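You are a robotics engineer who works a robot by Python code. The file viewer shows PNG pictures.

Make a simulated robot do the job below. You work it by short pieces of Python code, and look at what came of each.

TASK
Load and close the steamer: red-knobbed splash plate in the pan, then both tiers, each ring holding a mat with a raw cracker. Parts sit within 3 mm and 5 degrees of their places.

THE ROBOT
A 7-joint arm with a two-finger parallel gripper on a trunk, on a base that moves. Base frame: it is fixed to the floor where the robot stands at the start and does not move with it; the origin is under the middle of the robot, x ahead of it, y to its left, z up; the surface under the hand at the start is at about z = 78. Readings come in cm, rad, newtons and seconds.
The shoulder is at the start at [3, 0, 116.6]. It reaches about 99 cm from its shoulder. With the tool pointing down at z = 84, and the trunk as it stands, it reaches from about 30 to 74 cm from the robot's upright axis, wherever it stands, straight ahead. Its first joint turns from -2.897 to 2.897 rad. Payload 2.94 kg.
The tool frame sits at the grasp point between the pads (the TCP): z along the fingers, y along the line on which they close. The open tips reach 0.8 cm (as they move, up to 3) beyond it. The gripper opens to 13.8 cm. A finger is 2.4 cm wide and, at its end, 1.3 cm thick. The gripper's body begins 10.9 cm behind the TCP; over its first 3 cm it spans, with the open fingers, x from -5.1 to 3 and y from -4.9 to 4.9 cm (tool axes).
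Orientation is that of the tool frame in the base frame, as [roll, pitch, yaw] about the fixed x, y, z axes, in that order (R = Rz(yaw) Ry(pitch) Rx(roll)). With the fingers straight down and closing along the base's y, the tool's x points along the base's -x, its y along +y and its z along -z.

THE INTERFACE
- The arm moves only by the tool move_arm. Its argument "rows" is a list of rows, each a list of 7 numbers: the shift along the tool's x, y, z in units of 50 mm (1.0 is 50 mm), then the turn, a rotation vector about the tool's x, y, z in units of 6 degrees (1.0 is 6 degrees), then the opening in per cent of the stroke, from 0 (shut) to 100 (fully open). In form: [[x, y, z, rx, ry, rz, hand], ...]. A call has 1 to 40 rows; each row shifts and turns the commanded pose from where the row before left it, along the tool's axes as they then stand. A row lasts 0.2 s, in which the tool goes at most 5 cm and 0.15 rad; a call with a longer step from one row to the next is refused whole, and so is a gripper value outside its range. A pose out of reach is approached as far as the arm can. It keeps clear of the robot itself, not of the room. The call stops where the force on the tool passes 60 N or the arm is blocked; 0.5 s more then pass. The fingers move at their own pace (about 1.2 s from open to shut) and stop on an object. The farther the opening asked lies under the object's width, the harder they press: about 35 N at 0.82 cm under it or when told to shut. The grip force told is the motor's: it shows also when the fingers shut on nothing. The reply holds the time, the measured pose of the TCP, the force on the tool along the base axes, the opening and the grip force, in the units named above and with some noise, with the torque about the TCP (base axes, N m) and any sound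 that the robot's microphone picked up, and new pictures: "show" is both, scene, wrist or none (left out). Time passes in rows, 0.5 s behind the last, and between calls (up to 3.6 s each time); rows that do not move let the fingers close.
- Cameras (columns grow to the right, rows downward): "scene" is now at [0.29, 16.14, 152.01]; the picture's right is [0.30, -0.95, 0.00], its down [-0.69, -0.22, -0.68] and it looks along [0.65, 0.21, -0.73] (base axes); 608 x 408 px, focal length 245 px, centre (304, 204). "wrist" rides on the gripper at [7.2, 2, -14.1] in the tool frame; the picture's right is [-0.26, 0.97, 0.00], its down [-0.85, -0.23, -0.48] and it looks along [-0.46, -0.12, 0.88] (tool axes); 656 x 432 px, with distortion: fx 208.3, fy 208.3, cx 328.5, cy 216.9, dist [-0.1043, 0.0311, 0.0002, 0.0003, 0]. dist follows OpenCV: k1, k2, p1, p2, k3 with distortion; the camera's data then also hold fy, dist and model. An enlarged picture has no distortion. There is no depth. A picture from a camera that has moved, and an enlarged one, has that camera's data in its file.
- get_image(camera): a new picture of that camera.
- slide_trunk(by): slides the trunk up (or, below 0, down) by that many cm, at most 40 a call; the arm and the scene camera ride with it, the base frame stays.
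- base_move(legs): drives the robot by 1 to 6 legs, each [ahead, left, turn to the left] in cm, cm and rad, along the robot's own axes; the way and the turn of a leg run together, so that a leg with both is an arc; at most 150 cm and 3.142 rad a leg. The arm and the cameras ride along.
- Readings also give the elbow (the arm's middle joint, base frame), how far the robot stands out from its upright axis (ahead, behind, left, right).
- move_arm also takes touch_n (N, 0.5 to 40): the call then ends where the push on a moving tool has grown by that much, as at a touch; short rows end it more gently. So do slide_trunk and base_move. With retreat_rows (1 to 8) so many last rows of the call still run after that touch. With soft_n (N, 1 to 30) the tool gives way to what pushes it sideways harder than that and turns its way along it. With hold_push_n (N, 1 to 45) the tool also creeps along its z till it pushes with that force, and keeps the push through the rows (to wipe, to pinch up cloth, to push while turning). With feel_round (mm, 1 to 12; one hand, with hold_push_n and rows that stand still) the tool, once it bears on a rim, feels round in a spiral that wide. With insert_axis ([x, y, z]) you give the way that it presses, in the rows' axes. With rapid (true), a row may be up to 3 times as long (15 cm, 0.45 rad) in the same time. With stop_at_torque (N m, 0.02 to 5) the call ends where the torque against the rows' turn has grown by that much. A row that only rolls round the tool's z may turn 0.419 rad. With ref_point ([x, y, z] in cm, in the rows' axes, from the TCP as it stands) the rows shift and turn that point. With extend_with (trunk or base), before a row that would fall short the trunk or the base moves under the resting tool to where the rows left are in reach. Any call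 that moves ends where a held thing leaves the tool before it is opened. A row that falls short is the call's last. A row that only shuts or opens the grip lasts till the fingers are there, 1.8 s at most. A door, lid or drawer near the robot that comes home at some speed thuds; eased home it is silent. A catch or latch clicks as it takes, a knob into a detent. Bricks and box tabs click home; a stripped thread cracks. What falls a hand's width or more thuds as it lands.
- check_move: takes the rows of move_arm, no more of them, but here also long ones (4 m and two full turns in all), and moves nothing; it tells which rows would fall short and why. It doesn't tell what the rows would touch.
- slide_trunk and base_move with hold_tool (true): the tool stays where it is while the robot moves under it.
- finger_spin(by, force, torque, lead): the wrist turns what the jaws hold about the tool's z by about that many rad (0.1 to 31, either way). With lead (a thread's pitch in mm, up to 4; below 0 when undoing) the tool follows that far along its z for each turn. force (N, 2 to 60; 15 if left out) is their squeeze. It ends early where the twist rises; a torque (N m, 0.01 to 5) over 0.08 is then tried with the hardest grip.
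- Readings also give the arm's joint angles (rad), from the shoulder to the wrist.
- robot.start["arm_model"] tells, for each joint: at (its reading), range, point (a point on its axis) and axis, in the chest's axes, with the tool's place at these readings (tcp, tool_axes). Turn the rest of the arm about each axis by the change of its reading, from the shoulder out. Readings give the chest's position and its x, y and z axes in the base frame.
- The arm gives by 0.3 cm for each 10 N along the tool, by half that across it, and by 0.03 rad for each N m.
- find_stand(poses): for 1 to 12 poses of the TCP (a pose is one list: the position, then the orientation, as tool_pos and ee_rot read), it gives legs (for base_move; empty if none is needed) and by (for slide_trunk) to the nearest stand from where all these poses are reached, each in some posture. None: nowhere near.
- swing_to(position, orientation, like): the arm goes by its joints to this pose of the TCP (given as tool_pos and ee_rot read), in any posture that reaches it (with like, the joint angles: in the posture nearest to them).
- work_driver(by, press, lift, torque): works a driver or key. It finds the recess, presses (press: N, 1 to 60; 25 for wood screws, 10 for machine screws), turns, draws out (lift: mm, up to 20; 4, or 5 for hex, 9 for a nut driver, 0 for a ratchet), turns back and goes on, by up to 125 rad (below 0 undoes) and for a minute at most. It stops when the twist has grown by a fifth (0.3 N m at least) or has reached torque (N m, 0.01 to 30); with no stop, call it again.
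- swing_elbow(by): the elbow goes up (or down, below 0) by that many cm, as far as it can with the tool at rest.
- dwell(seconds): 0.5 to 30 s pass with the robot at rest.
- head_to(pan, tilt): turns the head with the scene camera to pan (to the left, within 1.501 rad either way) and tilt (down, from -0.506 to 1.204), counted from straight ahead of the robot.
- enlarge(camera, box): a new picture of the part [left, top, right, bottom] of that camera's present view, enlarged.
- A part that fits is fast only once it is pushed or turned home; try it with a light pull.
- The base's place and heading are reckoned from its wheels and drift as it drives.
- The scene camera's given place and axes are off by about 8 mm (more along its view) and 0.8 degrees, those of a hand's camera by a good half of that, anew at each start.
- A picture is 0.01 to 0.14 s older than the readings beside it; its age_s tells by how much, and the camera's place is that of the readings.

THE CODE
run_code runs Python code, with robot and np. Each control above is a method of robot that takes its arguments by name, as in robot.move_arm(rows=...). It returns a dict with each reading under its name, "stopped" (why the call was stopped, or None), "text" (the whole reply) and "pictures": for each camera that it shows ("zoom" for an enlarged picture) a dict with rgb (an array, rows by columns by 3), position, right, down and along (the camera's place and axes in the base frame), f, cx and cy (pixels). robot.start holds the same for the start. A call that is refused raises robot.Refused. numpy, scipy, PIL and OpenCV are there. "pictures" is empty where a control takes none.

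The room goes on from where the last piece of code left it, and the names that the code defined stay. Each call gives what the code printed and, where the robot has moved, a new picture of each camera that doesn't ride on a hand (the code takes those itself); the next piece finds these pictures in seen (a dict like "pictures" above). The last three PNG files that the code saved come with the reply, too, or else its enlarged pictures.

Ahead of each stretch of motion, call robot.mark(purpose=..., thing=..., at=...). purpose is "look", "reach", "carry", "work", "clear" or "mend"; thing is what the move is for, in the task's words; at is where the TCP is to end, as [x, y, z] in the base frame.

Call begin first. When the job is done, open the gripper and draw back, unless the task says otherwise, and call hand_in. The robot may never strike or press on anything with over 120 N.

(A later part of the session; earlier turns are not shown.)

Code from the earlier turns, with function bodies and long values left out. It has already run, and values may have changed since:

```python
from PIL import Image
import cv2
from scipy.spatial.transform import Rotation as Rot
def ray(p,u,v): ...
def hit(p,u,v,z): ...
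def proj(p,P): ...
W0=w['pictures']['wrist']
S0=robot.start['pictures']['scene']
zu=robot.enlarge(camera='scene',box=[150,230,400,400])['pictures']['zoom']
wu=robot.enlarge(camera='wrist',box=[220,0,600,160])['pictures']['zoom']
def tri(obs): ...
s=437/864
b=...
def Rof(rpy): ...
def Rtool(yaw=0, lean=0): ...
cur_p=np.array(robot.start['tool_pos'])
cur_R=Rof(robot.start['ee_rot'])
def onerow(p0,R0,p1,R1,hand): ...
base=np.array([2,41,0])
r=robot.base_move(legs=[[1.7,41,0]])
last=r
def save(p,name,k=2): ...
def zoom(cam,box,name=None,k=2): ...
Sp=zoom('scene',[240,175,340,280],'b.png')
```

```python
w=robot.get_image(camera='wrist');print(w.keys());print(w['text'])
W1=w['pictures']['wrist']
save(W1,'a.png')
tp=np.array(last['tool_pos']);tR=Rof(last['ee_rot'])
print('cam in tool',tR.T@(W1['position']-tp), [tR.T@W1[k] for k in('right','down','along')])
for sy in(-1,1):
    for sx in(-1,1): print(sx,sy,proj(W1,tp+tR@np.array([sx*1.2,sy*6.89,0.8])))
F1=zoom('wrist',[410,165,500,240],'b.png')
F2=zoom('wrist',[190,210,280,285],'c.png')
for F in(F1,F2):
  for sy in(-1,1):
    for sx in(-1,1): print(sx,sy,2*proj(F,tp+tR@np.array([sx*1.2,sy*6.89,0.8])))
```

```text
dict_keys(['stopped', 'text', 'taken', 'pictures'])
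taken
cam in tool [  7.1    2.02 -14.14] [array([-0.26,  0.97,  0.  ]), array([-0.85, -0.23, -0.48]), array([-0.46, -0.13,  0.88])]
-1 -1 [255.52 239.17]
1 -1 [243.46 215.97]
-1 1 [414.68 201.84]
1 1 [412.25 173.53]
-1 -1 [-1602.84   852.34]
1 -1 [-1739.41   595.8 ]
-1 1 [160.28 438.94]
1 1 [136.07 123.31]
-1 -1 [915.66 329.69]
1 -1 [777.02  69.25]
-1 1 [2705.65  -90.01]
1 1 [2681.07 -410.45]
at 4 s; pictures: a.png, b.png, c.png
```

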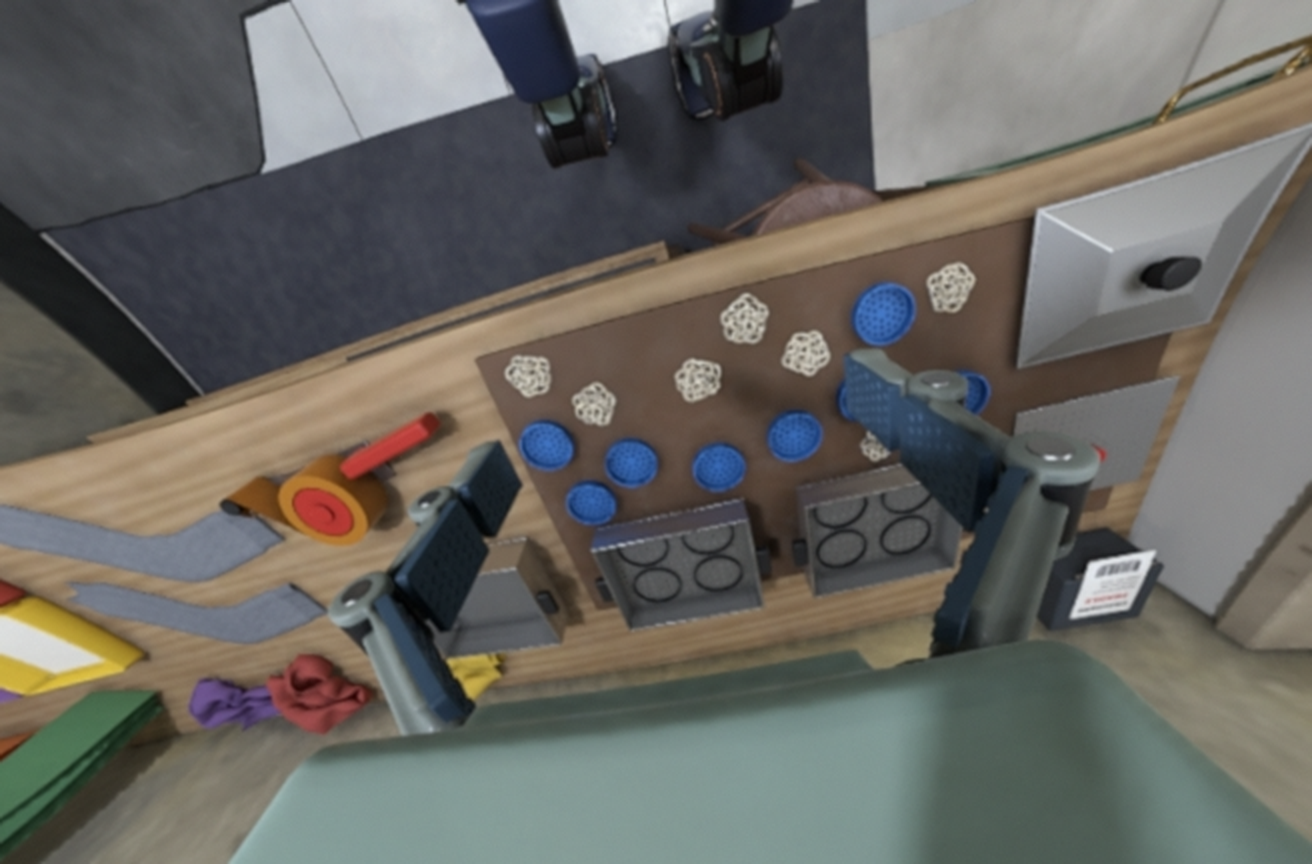

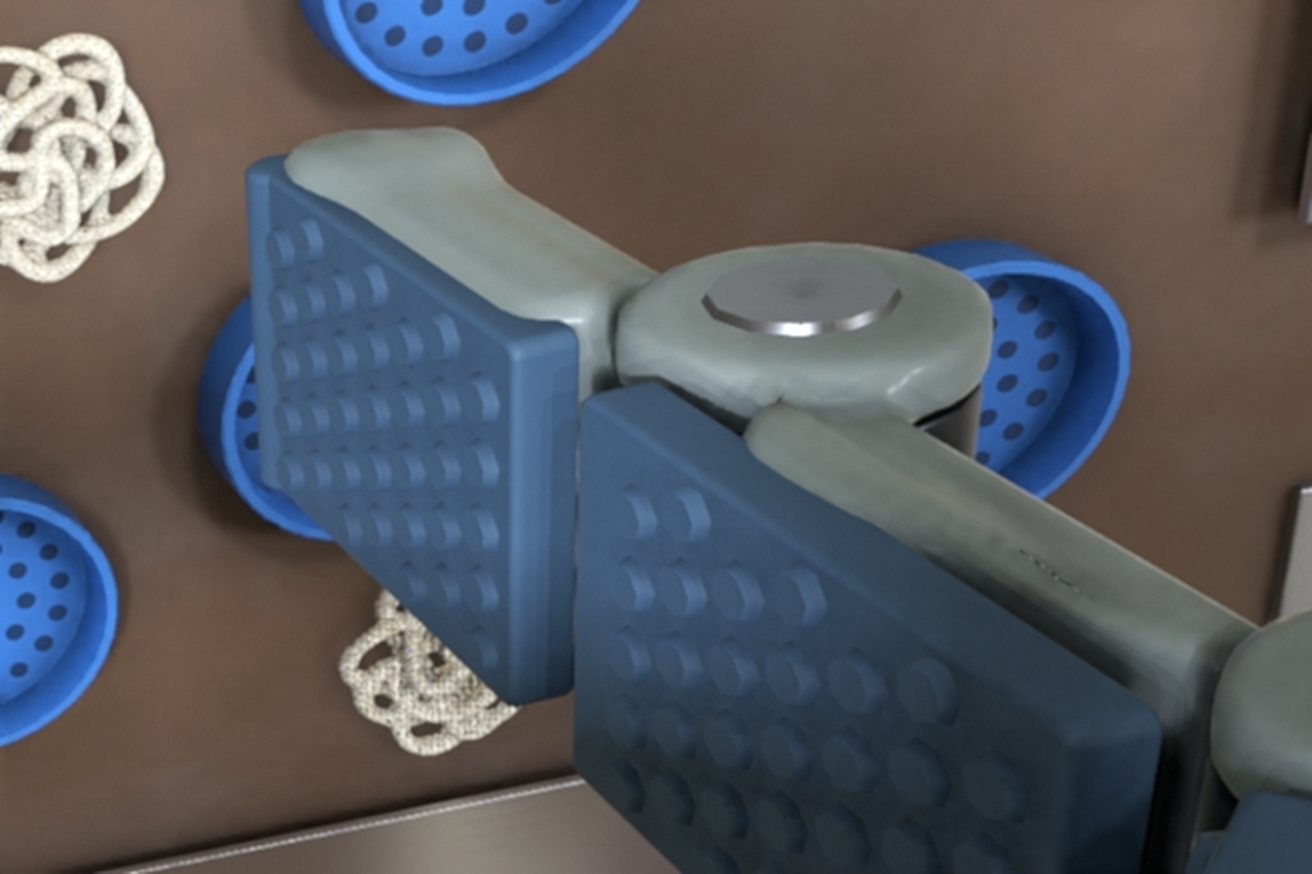

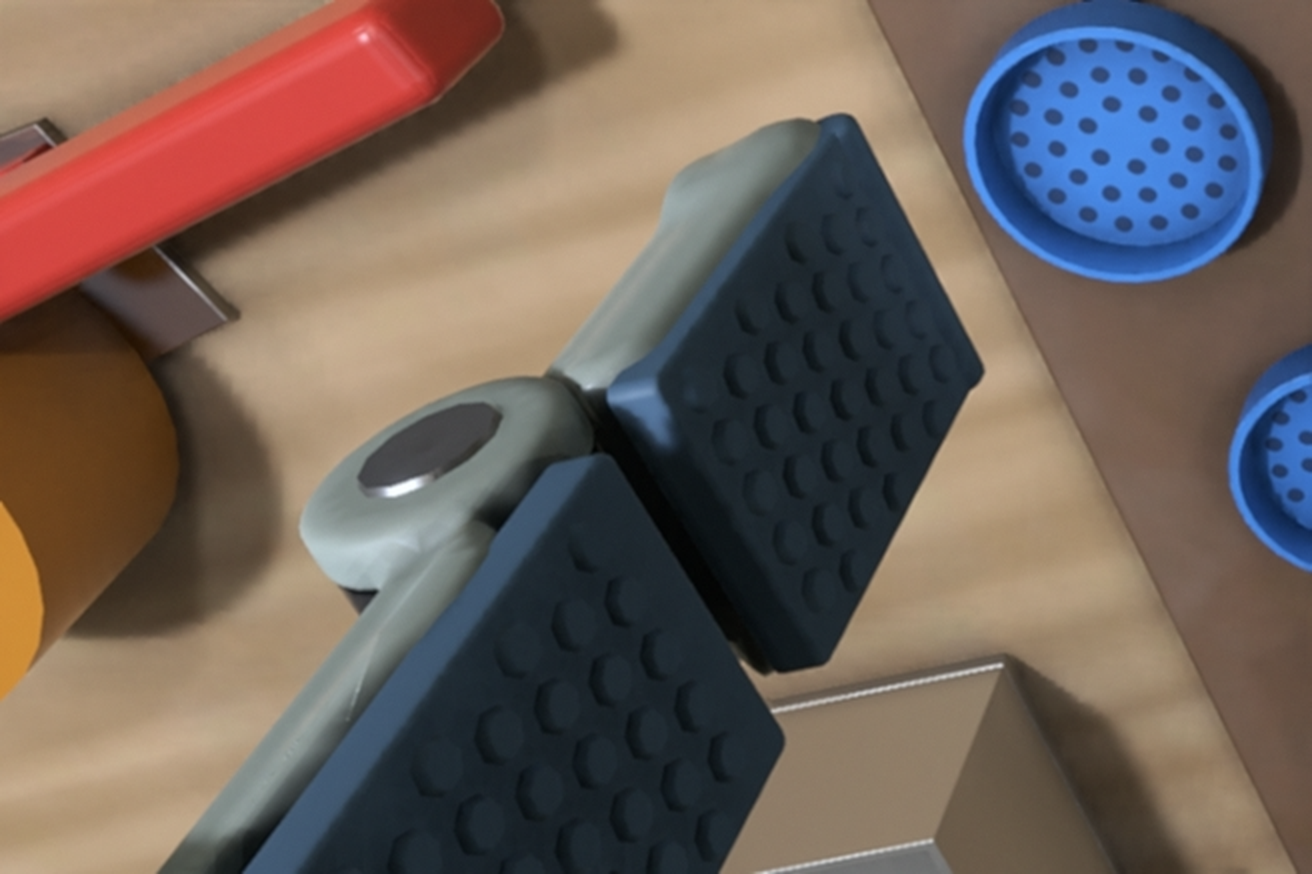

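```python
for i in range(5):
    p=robot.get_image(camera='wrist')['pictures']['wrist']
    print(np.array2string(p['position'],precision=3),np.array2string(p['right'],precision=4),np.array2string(p['along'],precision=4),p['age_s'])
print(np.array2string(W0['position'],precision=3),np.array2string(W0['right'],precision=4),np.array2string(W0['down'],precision=4),np.array2string(W0['along'],precision=4))
print(np.array2string(F1['position'],precision=3),F1['f'],F1['cx'],F1['cy'],F1['rgb'].shape)
print(seen['scene']['position'],S0['position'])
print([m for m in dir(robot) if not m.startswith('_')])
```

```text
[ 29.58  37.26 120.65] [ 0.265   0.9643 -0.0003] [ 0.4598 -0.1266 -0.879 ] 0.045
[ 29.58  37.26 120.65] [ 0.265   0.9643 -0.0003] [ 0.4598 -0.1266 -0.879 ] 0.045
[ 29.58  37.26 120.65] [ 0.265   0.9643 -0.0003] [ 0.4598 -0.1266 -0.879 ] 0.045
[ 29.58  37.26 120.65] [ 0.265   0.9643 -0.0003] [ 0.4598 -0.1266 -0.879 ] 0.045
[ 29.58  37.26 120.65] [ 0.265   0.9643 -0.0003] [ 0.4598 -0.1266 -0.879 ] 0.045
[ 27.86  -3.49 120.6 ] [0.2609 0.9654 0.0001] [ 0.8489 -0.2295  0.4762] [ 0.4597 -0.1241 -0.8794]
[ 29.58  37.26 120.65] 1135.3 -398.0 303.1 (437, 656, 3)
[  2.01  56.79 152.01] [  0.29  16.14 152.01]
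['Refused', 'start']
at 4 s; pictures: none, as the robot has not moved
```

```python
from scipy.spatial.transform import Slerp
from scipy.optimize import least_squares
cmd={'p':np.array([36.68,35.25,106.5]),'R':Rtool(np.degrees(-0.0035),0),'h':100.}
LOG=[]
def pct(w): return float(np.clip(w/13.8*100,0,100))
def rounded(pts,rad):
    pts=[np.array(p,float) for p in pts];out=[pts[0]]
    for i in range(1,len(pts)-1):
        a,b,c=pts[i-1],pts[i],pts[i+1]
        la,lc=np.linalg.norm(a-b),np.linalg.norm(c-b)
        ra=min(rad,la*(0.5 if i>1 else 0.7));rc=min(rad,lc*(0.5 if i<len(pts)-2 else 0.7))
        p0=b+(a-b)/la*ra;p2=b+(c-b)/lc*rc
        for t in np.linspace(0,1,12): out.append((1-t)**2*p0+2*t*(1-t)*b+t*t*p2)
    out.append(pts[-1]);return np.array(out)
def plan(pts,R1=None,hand=None,vmax=3.8,wmax=0.12,rad=5,turn=(0,1),hand_at=0.,nmin=1,ramp=2.5):
    p0,R0=cmd['p'],cmd['R'];R1=R0 if R1 is None else R1
    hand=cmd['h'] if hand is None else hand
    C=rounded([p0]+list(pts),rad);sl=np.r_[0,np.cumsum(np.linalg.norm(np.diff(C,axis=0),axis=1))];L=sl[-1]
    rv=Rot.from_matrix(R0.T@R1).as_rotvec()
    for n in range(nmin,41):
        k=np.arange(n)+0.5;v=np.minimum(1,np.minimum(k,n-k)/ramp);f=np.r_[0,np.cumsum(v)]/v.sum()
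        g=np.clip((f-turn[0])/(turn[1]-turn[0]),0,1)
        if np.diff(f).max()*L<=vmax and np.diff(g).max()*np.linalg.norm(rv)<=wmax: break
    P=np.stack([np.interp(f*L,sl,C[:,i]) for i in range(3)],1) if L>1e-9 else np.tile(p0,(n+1,1))
    Rs=[R0@Rot.from_rotvec(rv*x).as_matrix() for x in g]
    rows=[onerow(P[i],Rs[i],P[i+1],Rs[i+1],hand if f[i]>=hand_at else cmd['h']) for i in range(n)]
    return rows,P[-1],Rs[-1],hand
def report(r,tag=''):
    global last
    last=r
    dp=np.array(r['tool_pos'])-cmd['p'];dr=Rot.from_matrix(Rof(r['ee_rot'])@cmd['R'].T).as_rotvec()
    LOG.append((tag,cmd['p'].copy(),cmd['R'].copy(),r['tool_pos'],r['ee_rot'],r['width']))
    extra=[l for l in r['text'].split('\n') if l.split(':')[0] not in('time','tool_pos','ee_rot','wrist_force','torque','width','grasp_force','joint angles','elbow','trunk travel left (down, up)','robot x, y, heading','stands out','chest position','chest axes','head pan, tilt')]
    print(f"[{tag}] t={r['time']} pos={np.array(r['tool_pos'])} err={dp} rerr={np.round(dr*1000)}mrad F={r['wrist_force']} T={r['torque']} w={r['width']} gf={r['grasp_force']} chestz={r['chest position'][2]} stop={r['stopped']} {extra}")
def go(pts,R1=None,hand=None,tag='',still=0,check=True,kw={},**k):
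    rows,p,R,h=plan(pts,R1,hand,**k)
    rows+= [[0,0,0,0,0,0,h]]*still
    if check:
        c=robot.check_move(rows=rows)['text']
        if 'every row is in reach' not in c: print('CHECK',c);raise RuntimeError('reach')
    r=robot.move_arm(rows=rows,**kw)
    cmd.update(p=p,R=R,h=h)
    report(r,tag)
    if r['stopped']: cmd['p']=np.array(r['tool_pos'],float)
    return r
VIEWS=[]
def snap(tag,boxes=None):
    full=robot.get_image(camera='wrist')['pictures']['wrist']
    if boxes is None: boxes=[[x,y,x+150,y+100] for x in(120,255,390,500) for y in(60,150,240)]
    V={'tag':tag,'full':full,'tiles':[zoom('wrist',b) for b in boxes],'cp':cmd['p'].copy(),'cR':cmd['R'].copy(),'tp':np.array(last['tool_pos']),'tR':Rof(last['ee_rot']),'w':last['width']}
    VIEWS.append(V);return V
V=snap('start');V['tiles']+= [F1,F2]
r=go([[52,58,97]],Rtool(0,8),pct(6.6),tag='mid')
print(r['text'])
V=snap('mid');save(V['full'],'a.png')
```

```text
[mid] t=6.7 pos=[51.96 57.93 96.97] err=[-0.04 -0.07 -0.03] rerr=[-2.  3.  0.]mrad F=[0.8, 0.1, -0.1] T=[-0.01, 0.0, -0.02] w=6.55 gf=0.0 chestz=116.68 stop=None ["joints allow a turn about the tool's z of: [3.491, -4.189]"]
time: 6.7
tool_pos: [51.96, 57.93, 96.97]
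ee_rot: [-3.14, 0.137, -3.141]
wrist_force: [0.8, 0.1, -0.1]
torque: [-0.01, 0.0, -0.02]
width: 6.55
grasp_force: 0.0
joint angles: [-0.394, 0.494, -0.017, 1.881, -0.075, 0.642, 0.435]
elbow: [23.3, 48.13, 146.79]
joints allow a turn about the tool's z of: [3.491, -4.189]
trunk travel left (down, up): [-38.7, 6.7]
robot x, y, heading: [1.46, 40.58, -0.005]
stands out: [53.6, 28.3, 28.3, 28.3]
chest position: [1.68, 40.7, 116.68]
chest axes: [[1.0, -0.0028, 0.0], [0.0028, 1.0, -0.0001], [0.0, 0.0001, 1.0]]
head pan, tilt: [0.309, 0.817]
at 7 s; pictures: scene, a.png
```

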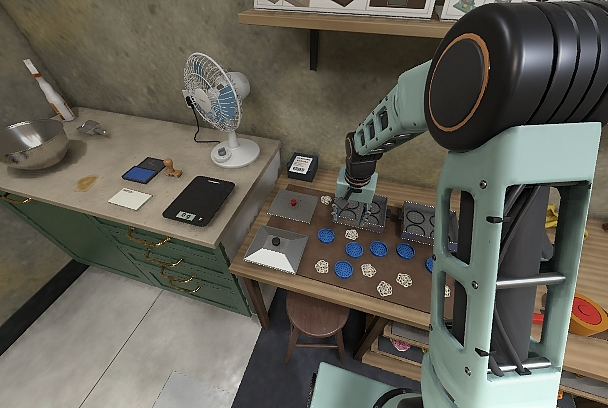

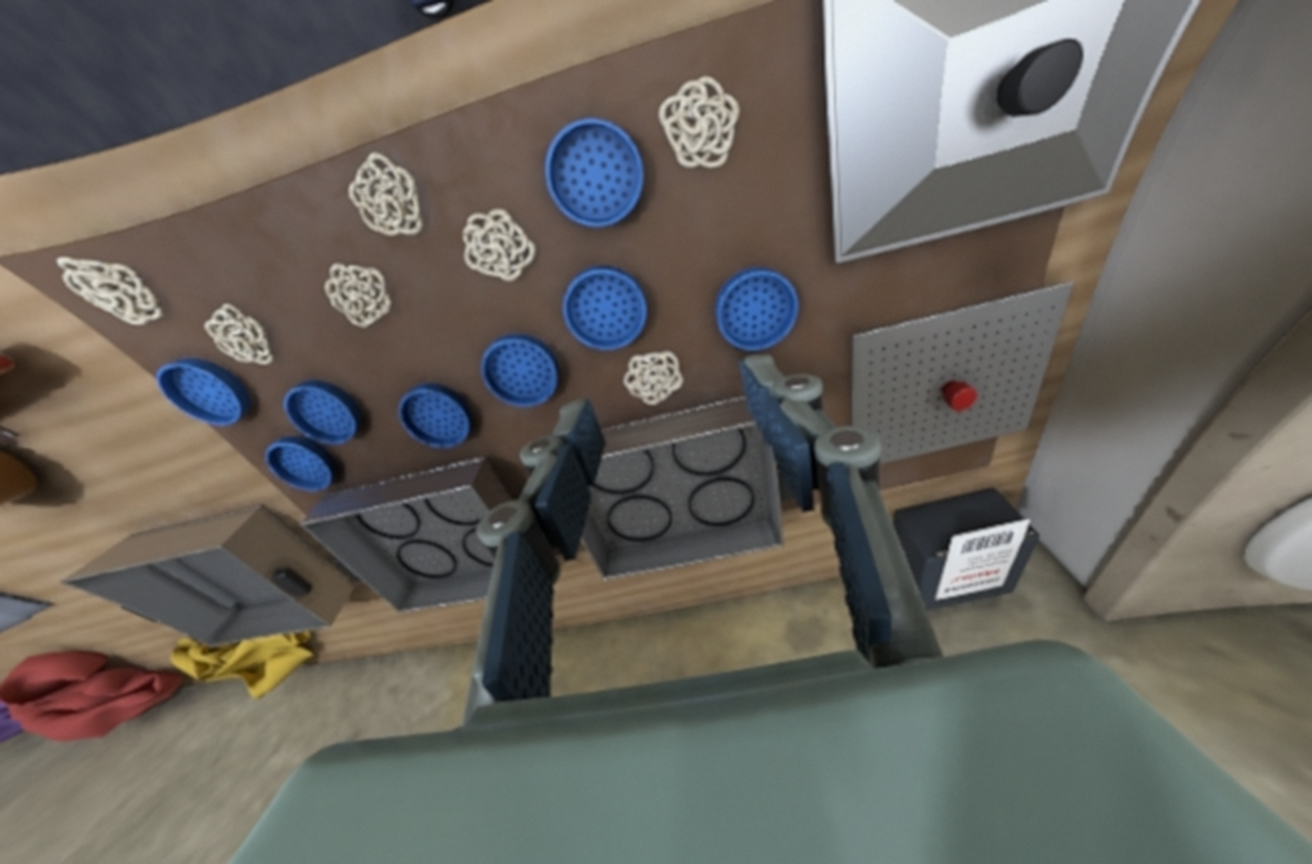

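```python
G1=zoom('wrist',[240,160,460,290],'a.png')
G1a=zoom('wrist',[355,165,445,235]);G1b=zoom('wrist',[235,190,325,280])
SG1=zoom('scene',[315,160,395,230],'b.png')
P1=zoom('wrist',[415,130,545,240],'c.png')
VIEWS[-1]['tiles']+=[P1,zoom('wrist',[260,30,390,125]),zoom('wrist',[270,120,410,210]),zoom('wrist',[400,0,610,140])]
```

```text
at 7 s; pictures: a.png, b.png, c.png
```

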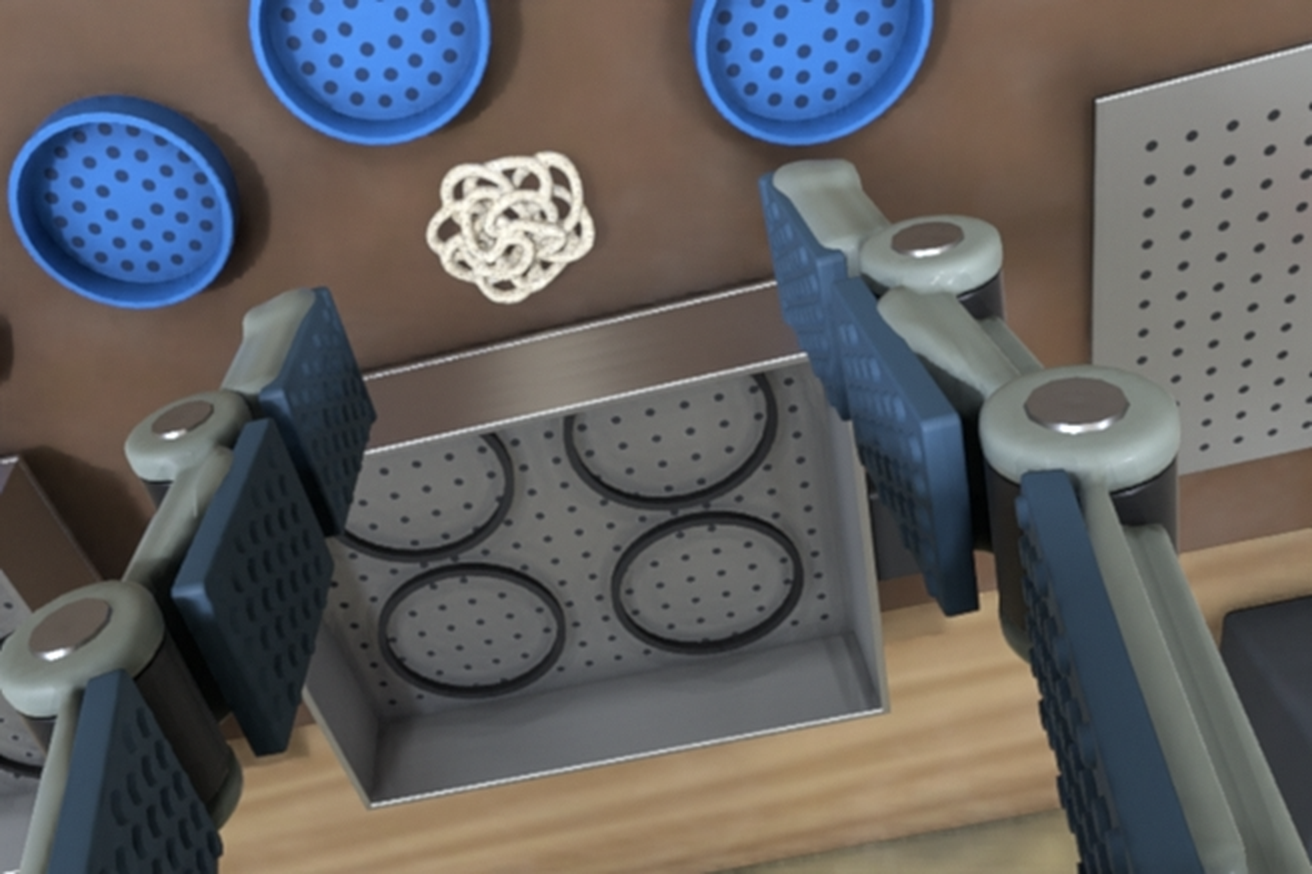

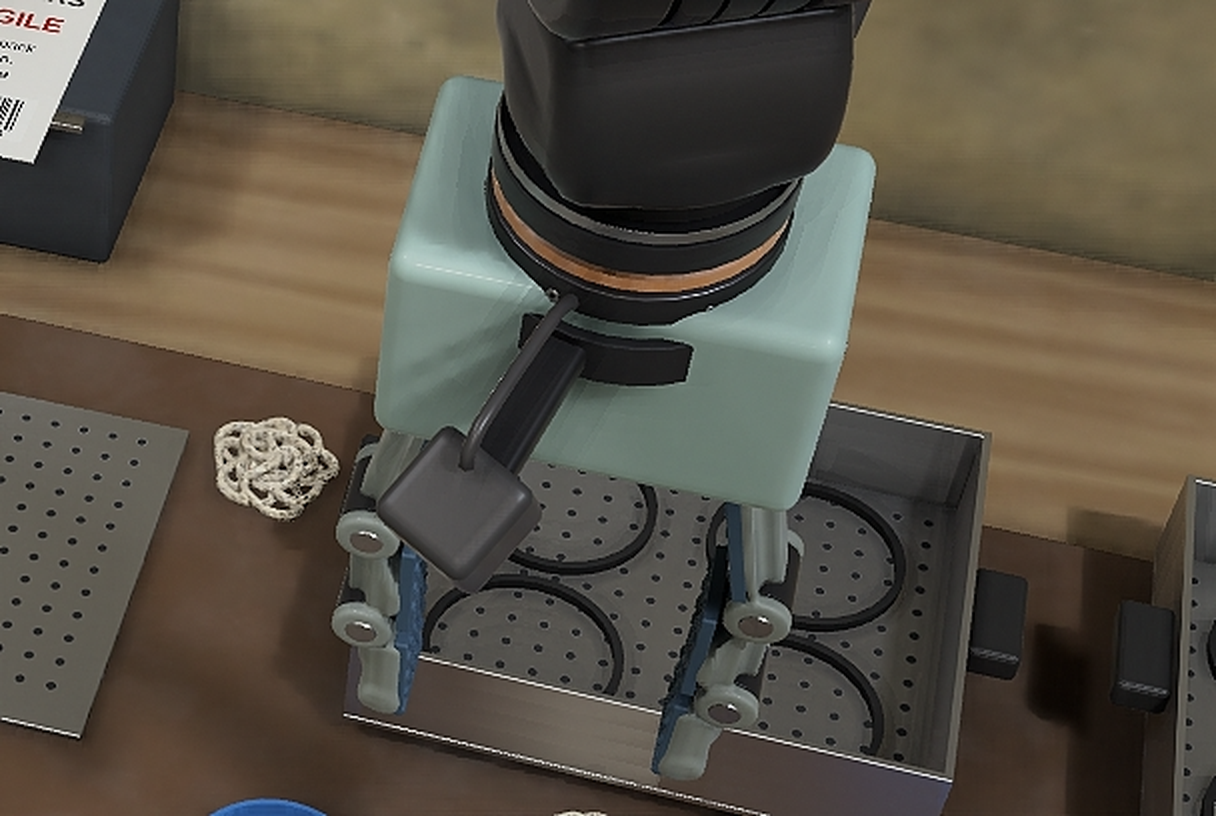

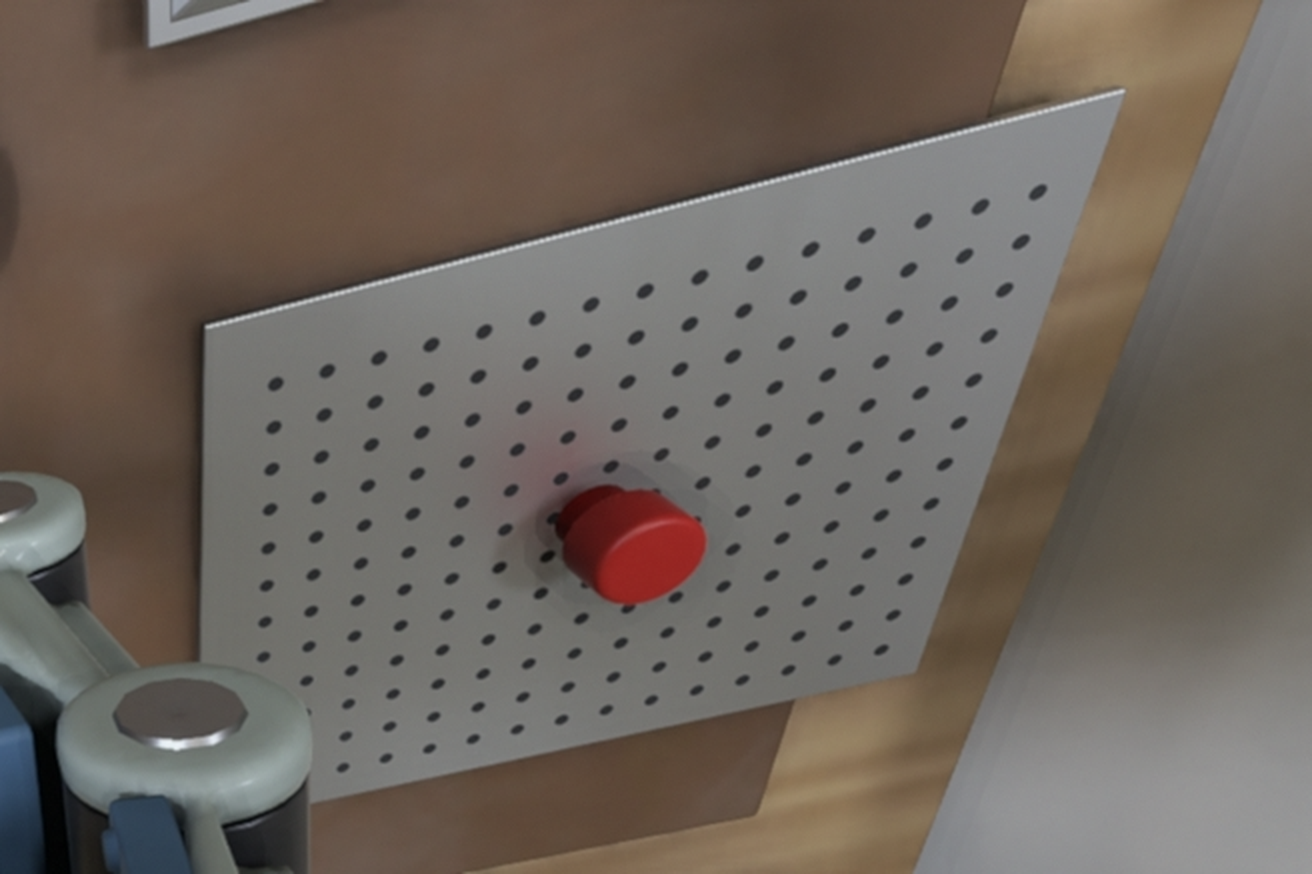

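```python
k,res=tri([(P1,651/2,553/2),(Sp,636/2,205/2)]);print(k,res)
for c1,c2 in[((205,324),(762,375)),((1125,90),(426,297)),((917,671),(525,108))]:
    print(tri([(P1,c1[0]/2,c1[1]/2),(Sp,c2[0]/2,c2[1]/2)]), hit(P1,c1[0]/2,c1[1]/2,78.7))
Rp=Rtool(0,20)
tgt=np.array([k[0],k[1],81.3])-Rp[:,2]*7.5
print(tgt)
robot.mark(purpose='reach',thing='red-knobbed splash plate',at=[float(x) for x in np.array([k[0],k[1],81.3])-Rp[:,2]*1.5])
r=go([tgt+[-2,-3,4],tgt],Rp,pct(4.5),tag='preplate')
V=snap('preplate');save(V['full'],'a.png')
```

```text
[66.05 81.33 81.49] [0.65 0.65]
(array([60.2 , 73.07, 77.4 ]), array([0.58, 0.58])) [59.99 73.01 78.7 ]
(array([59.1 , 90.51, 78.85]), array([0.74, 0.74])) [59.97 91.37 78.7 ]
(array([73.4 , 90.37, 79.34]), array([0.8, 0.8])) [75.21 91.49 78.7 ]
[63.48 81.33 88.35]
[preplate] t=9.1 pos=[63.48 81.46 88.48] err=[-0.    0.13  0.13] rerr=[-3.  3. -3.]mrad F=[0.1, 0.7, -0.5] T=[0.05, 0.01, -0.01] w=4.48 gf=0.0 chestz=116.68 stop=None ["joints allow a turn about the tool's z of: [2.618, -4.189]"]
at 9 s; pictures: scene, a.png
```

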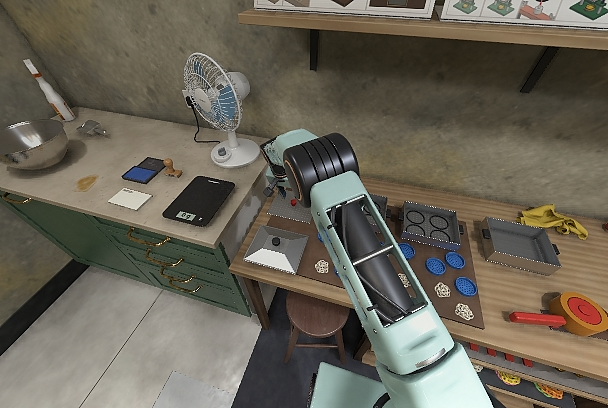

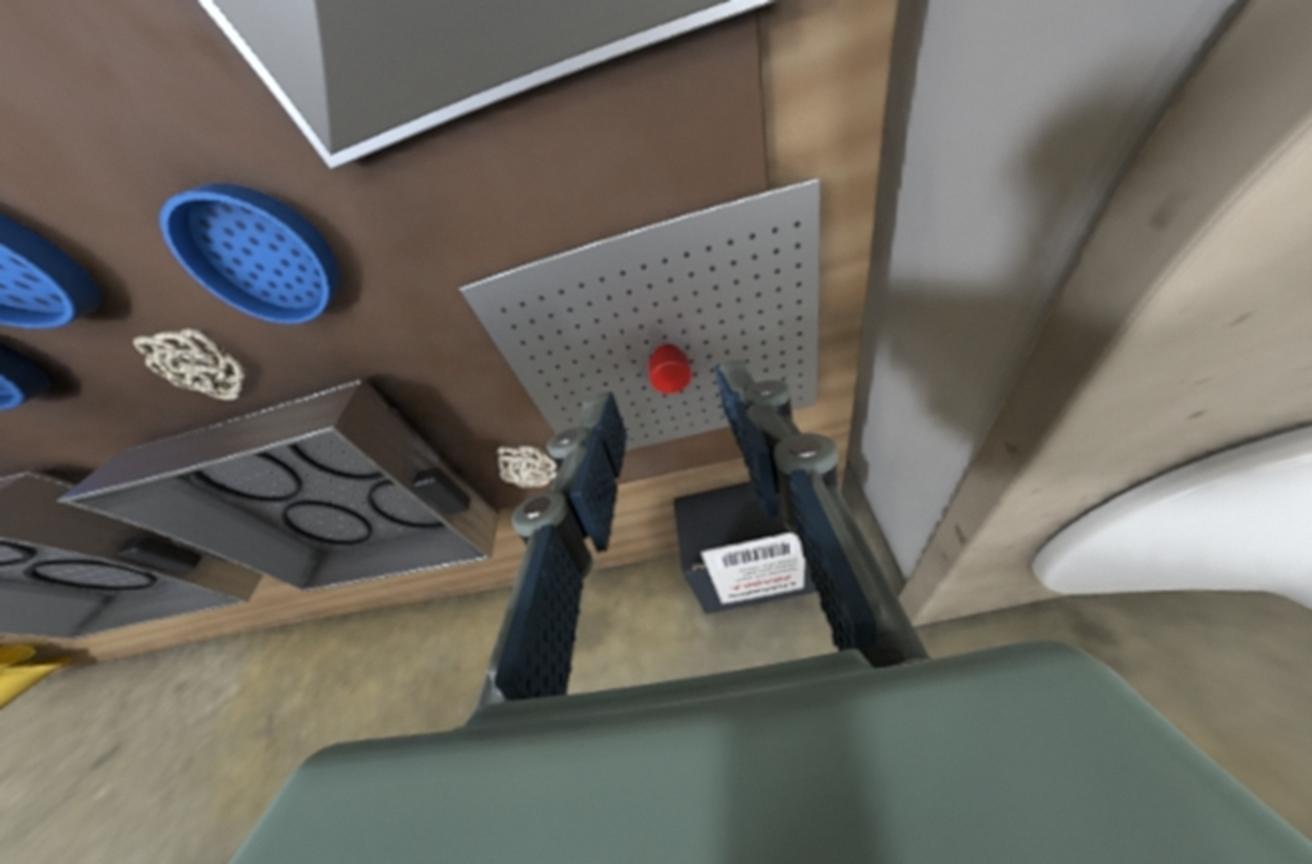

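```python
P2=zoom('wrist',[222,85,420,225],'a.png')
G2=zoom('wrist',[280,160,400,250],'b.png')
SG2=zoom('scene',[255,165,325,225],'c.png')
VIEWS[-1]['tiles']+=[P2,G2,zoom('wrist',[60,80,190,210]),zoom('wrist',[20,180,290,300])]
```

```text
at 9 s; pictures: a.png, b.png, c.png
```

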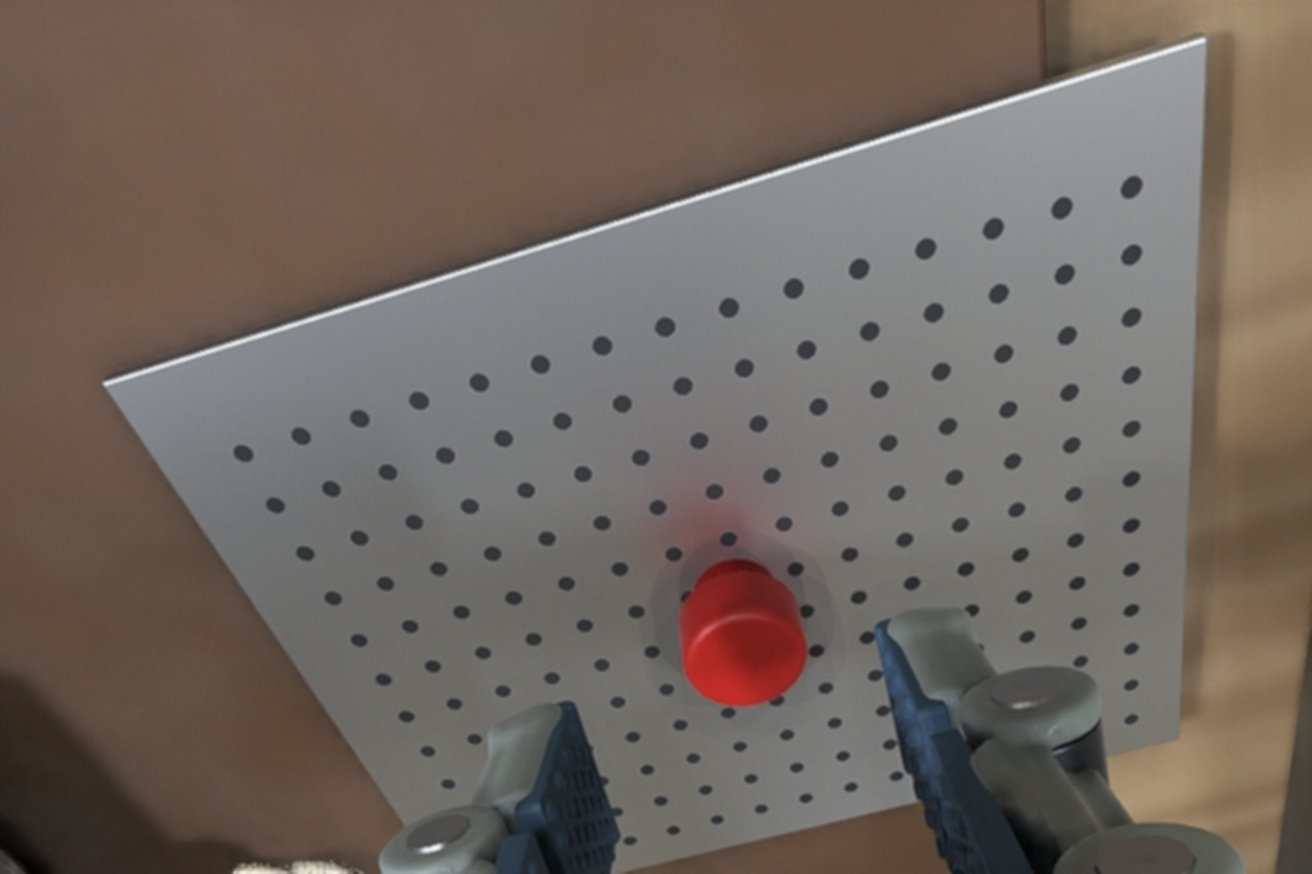

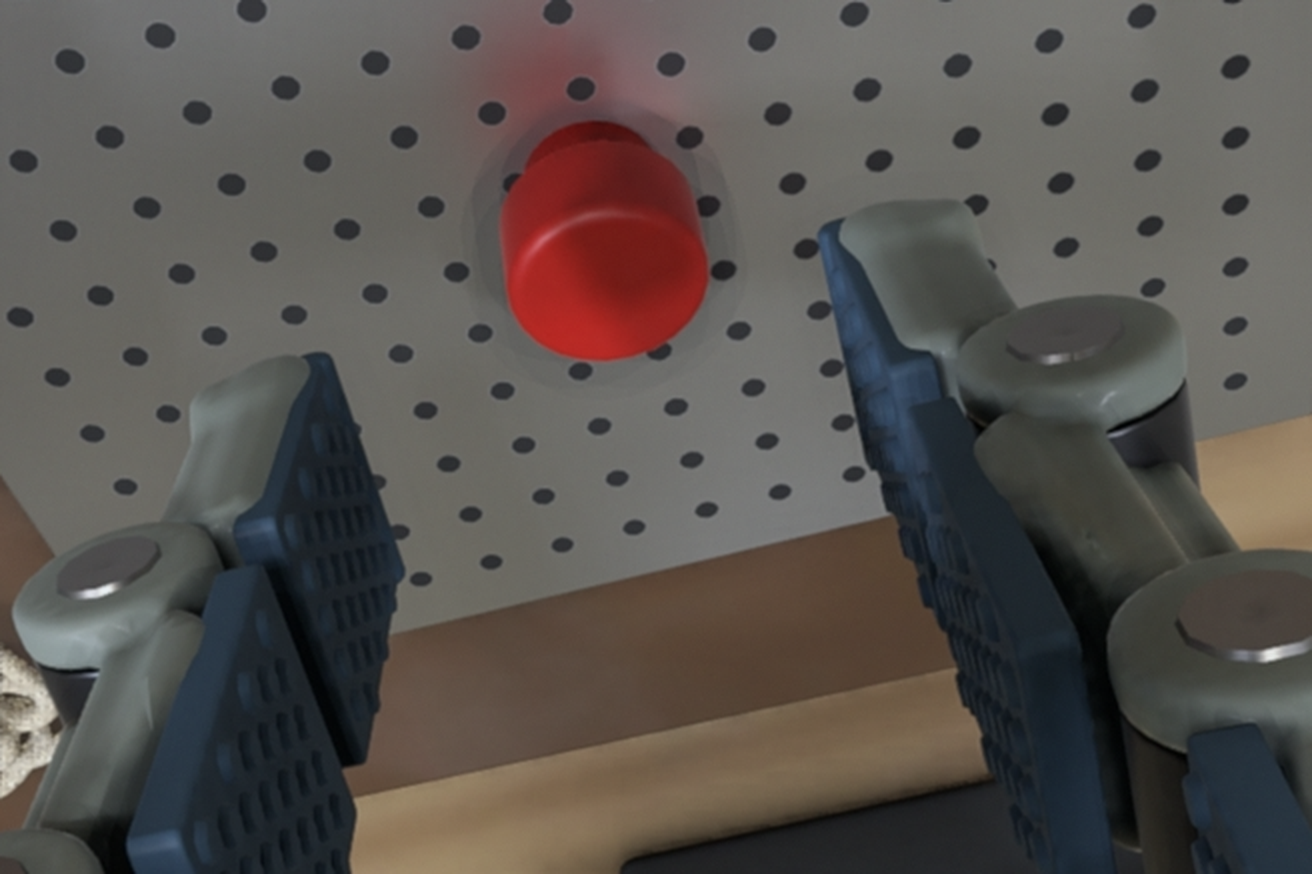

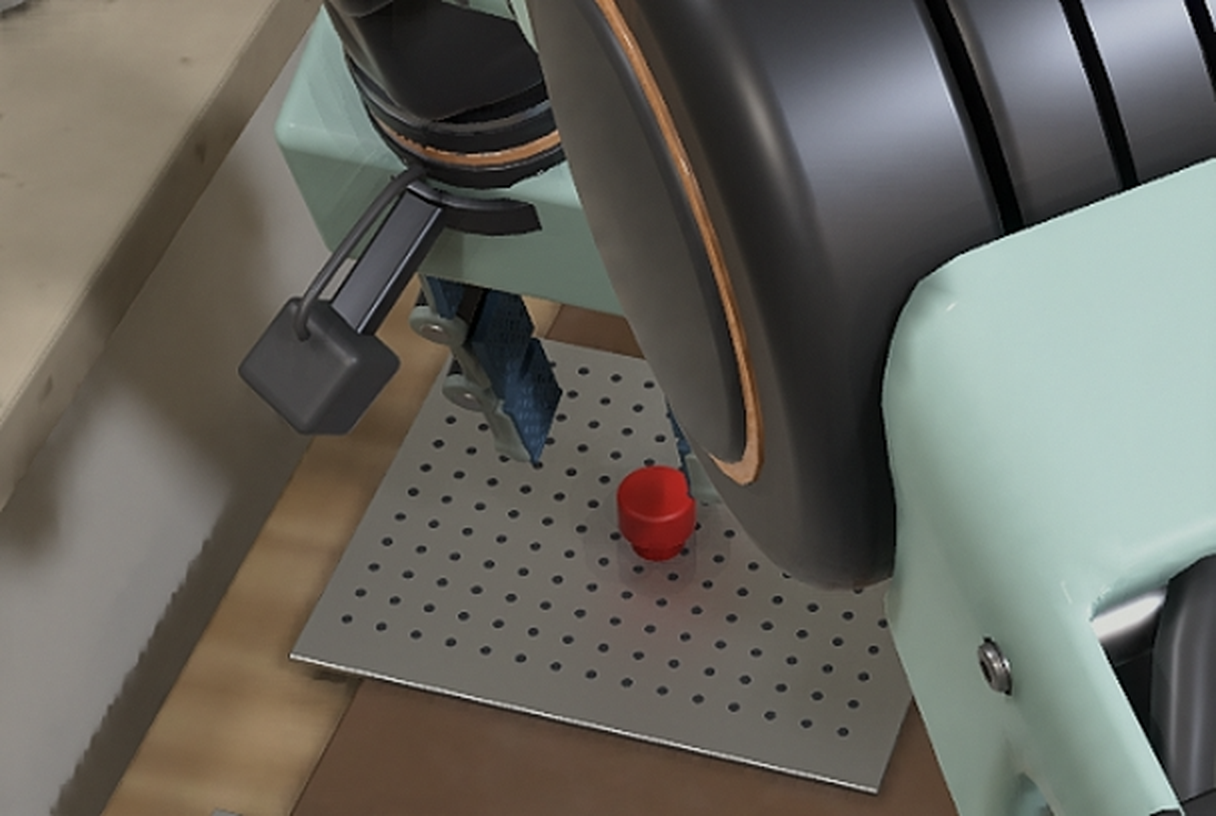

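```python
from scipy import ndimage as ndi
def camM(p): return np.stack([p['right'],p['down'],p['along']],1)
def orth(M):
    u,_,vt=np.linalg.svd(M);return u@vt
Rc0=orth(Rof([np.pi,0,np.pi]).T@camM(W0)); tc0=np.array([7.17,1.95,-14.12])
CAL={'R':Rc0.copy(),'t':tc0.copy()}
def nrm(p,uv):
    uv=np.atleast_2d(np.array(uv,float));return np.stack([(uv[:,0]-p['cx'])/p['f'],(uv[:,1]-p['cy'])/p['f']],1)
def n2(p,U,V): return nrm(p,[(U+.5)/2-.5,(V+.5)/2-.5])[0]
def toolpose(V):
    if 'fit' in V: return V['fit']
    Rcam=orth(camM(V['full']));R2=Rcam@Rc0.T;p2=V['full']['position']-R2@tc0
    p=(V['cp']+V['tp']+p2)/3 if not V.get('nocmd') else (V['tp']+p2)/2
    R=orth(V['tR']+R2+(0*V['cR']))
    return p,R
def campose(V):
    p,R=toolpose(V);return p+R@CAL['t'],R@CAL['R']
def bp(V,xy,z):
    o,R=campose(V);d=np.c_[np.atleast_2d(xy),np.ones(len(np.atleast_2d(xy)))]@R.T
    return o+d*((z-o[2])/d[:,2])[:,None]
def pj(V,X):
    o,R=campose(V);c=(np.atleast_2d(X)-o)@R;return c[:,:2]/c[:,2:]
def blobs(p,rmin=1.2,rmax=14,thr=0.78):
    g=p['rgb'].astype(np.float32).max(2);g=ndi.gaussian_filter(g,0.7)
    bg=cv2.morphologyEx(g,cv2.MORPH_CLOSE,cv2.getStructuringElement(cv2.MORPH_ELLIPSE,(23,23)))
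    bg=ndi.gaussian_filter(bg,1.5)
    q=g/np.maximum(bg,1);m=q<thr
    lab,n=ndi.label(m);out=[]
    for i,sl in enumerate(ndi.find_objects(lab)):
        mm=lab[sl]==i+1;a=mm.sum()
        if a<np.pi*rmin**2 or a>np.pi*rmax**2: continue
        if sl[0].start<2 or sl[1].start<2 or sl[0].stop>g.shape[0]-2 or sl[1].stop>g.shape[1]-2: continue
        ys,xs=np.nonzero(mm);wt=(thr+0.05-q[sl][mm])
        C=np.cov(np.stack([xs,ys]))+np.eye(2)/12;ev=np.linalg.eigvalsh(C)
        if ev[1]/ev[0]>7 or abs(a/(4*np.pi*np.sqrt(ev[0]*ev[1]))-1)>0.09: continue
        u=(xs*wt).sum()/wt.sum()+sl[1].start;v=(ys*wt).sum()/wt.sum()+sl[0].start
        out.append((u,v,np.sqrt(a/np.pi)))
    return np.array(out).reshape(-1,3)
def gridmatch(p,seed_uv,seed_ij,ni,nj,tol=2.5):
    B=blobs(p)[:,:2];H,_=cv2.findHomography(np.array(seed_ij,float),np.array(seed_uv,float))
    IJ=np.array([(i,j) for i in range(ni) for j in range(nj)],float)
    for it in range(3):
        U=cv2.perspectiveTransform(IJ[None],H)[0];D=np.linalg.norm(U[:,None]-B[None],axis=2);ok=D.min(1)<(tol if it==0 else 1.0)
        H,_=cv2.findHomography(IJ[ok],B[D.argmin(1)[ok]])
    e=np.linalg.norm(cv2.perspectiveTransform(IJ[ok][None],H)[0]-B[D.argmin(1)[ok]],axis=1)
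    print('grid',ok.sum(),'rms px',np.sqrt((e**2).mean()))
    return IJ[ok],nrm(p,B[D.argmin(1)[ok]]),H
g1=gridmatch(P1,np.array([(276,384),(1038,191),(881,650),(343,768)])/2,[(0,0),(0,15),(11,15),(11,2)],12,16)
g2=gridmatch(P2,np.array([(243,453),(1131,187),(1131,719),(448,784)])/2,[(0,0),(0,14),(11,14),(8,0)],12,15)
print(len(blobs(P1)),len(blobs(P2)))
g1=gridmatch(P1,np.array([(276,384),(1038,191),(881,650),(343,768)])/2,[(0,0),(0,14),(11,14),(11,2)],12,15)
for g,P,cs in((g1,P1,[(205,324),(1125,90),(917,671)]),(g2,P2,[(103,383),(1205,38),(1179,738)])):
    print(cv2.perspectiveTransform((np.array(cs,float)/2-.25)[None],np.linalg.inv(g[2]))[0])
```

```text
grid 25 rms px 0.4551389451867582
grid 143 rms px 0.13711003904319397
163 144
grid 163 rms px 0.07853794680137044
[[-1.73 -1.4 ]
 [-1.66 14.96]
 [11.94 15.02]]
[[-1.66 -1.34]
 [-1.66 14.97]
 [11.95 15.02]]
at 9 s; pictures: none, as the robot has not moved
```

```python
MAT0={'m1':(54.6,65.0),'m2':(51.7,54.2),'m3':(54.7,46.1),'m4':(56.7,37.1),'m5':(53.5,27.5),'m6':(57.8,21.1),'m7':(49.1,18.9),'m8':(43.2,56.2)}
def matblobs(V,cen,z=78.7,rad=3.3):
    best=None
    for p in V['tiles']:
        if '_B' not in p:
            B=blobs(p,rmin=1.0,thr=0.8)
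            if len(B):
                sm=cv2.blur(p['rgb'],(13,13)).astype(float)[B[:,1].astype(int),B[:,0].astype(int)]
                B=B[(sm[:,2]>1.6*sm[:,0])&(sm[:,2]>105)]
            p['_B']=B
        B=p['_B']
        if len(B)==0: continue
        xy=nrm(p,B[:,:2]);X=bp(V,xy,z);ok=np.linalg.norm(X[:,:2]-cen,axis=1)<rad
        if best is None or ok.sum()>len(best[0]): best=(xy[ok],X[ok],p['f'])
    return best
for n,c in MAT0.items():
    print(n,[ (len(b[0]),b[1].mean(0)[:2].round(2).tolist()) if (b:=matblobs(V,c)) is not None and len(b[0]) else 0 for V in VIEWS])
```

```text
m1 [(4, [55.99, 67.32]), (25, [55.94, 65.65]), (26, [55.76, 64.41])]
m2 [(3, [52.65, 52.63]), (28, [52.94, 54.34]), (1, [54.32, 53.67])]
m3 [(26, [55.9, 46.34]), (26, [55.8, 46.46]), 0]
m4 [(26, [57.77, 37.18]), (27, [57.81, 36.57]), 0]
m5 [(26, [54.31, 27.35]), (26, [54.4, 26.32]), 0]
m6 [(23, [58.76, 21.1]), (21, [58.74, 19.88]), 0]
m7 [(32, [49.5, 18.7]), 0, 0]
m8 [(27, [44.12, 57.04]), (32, [43.9, 56.8]), 0]
at 9 s; pictures: none, as the robot has not moved
```

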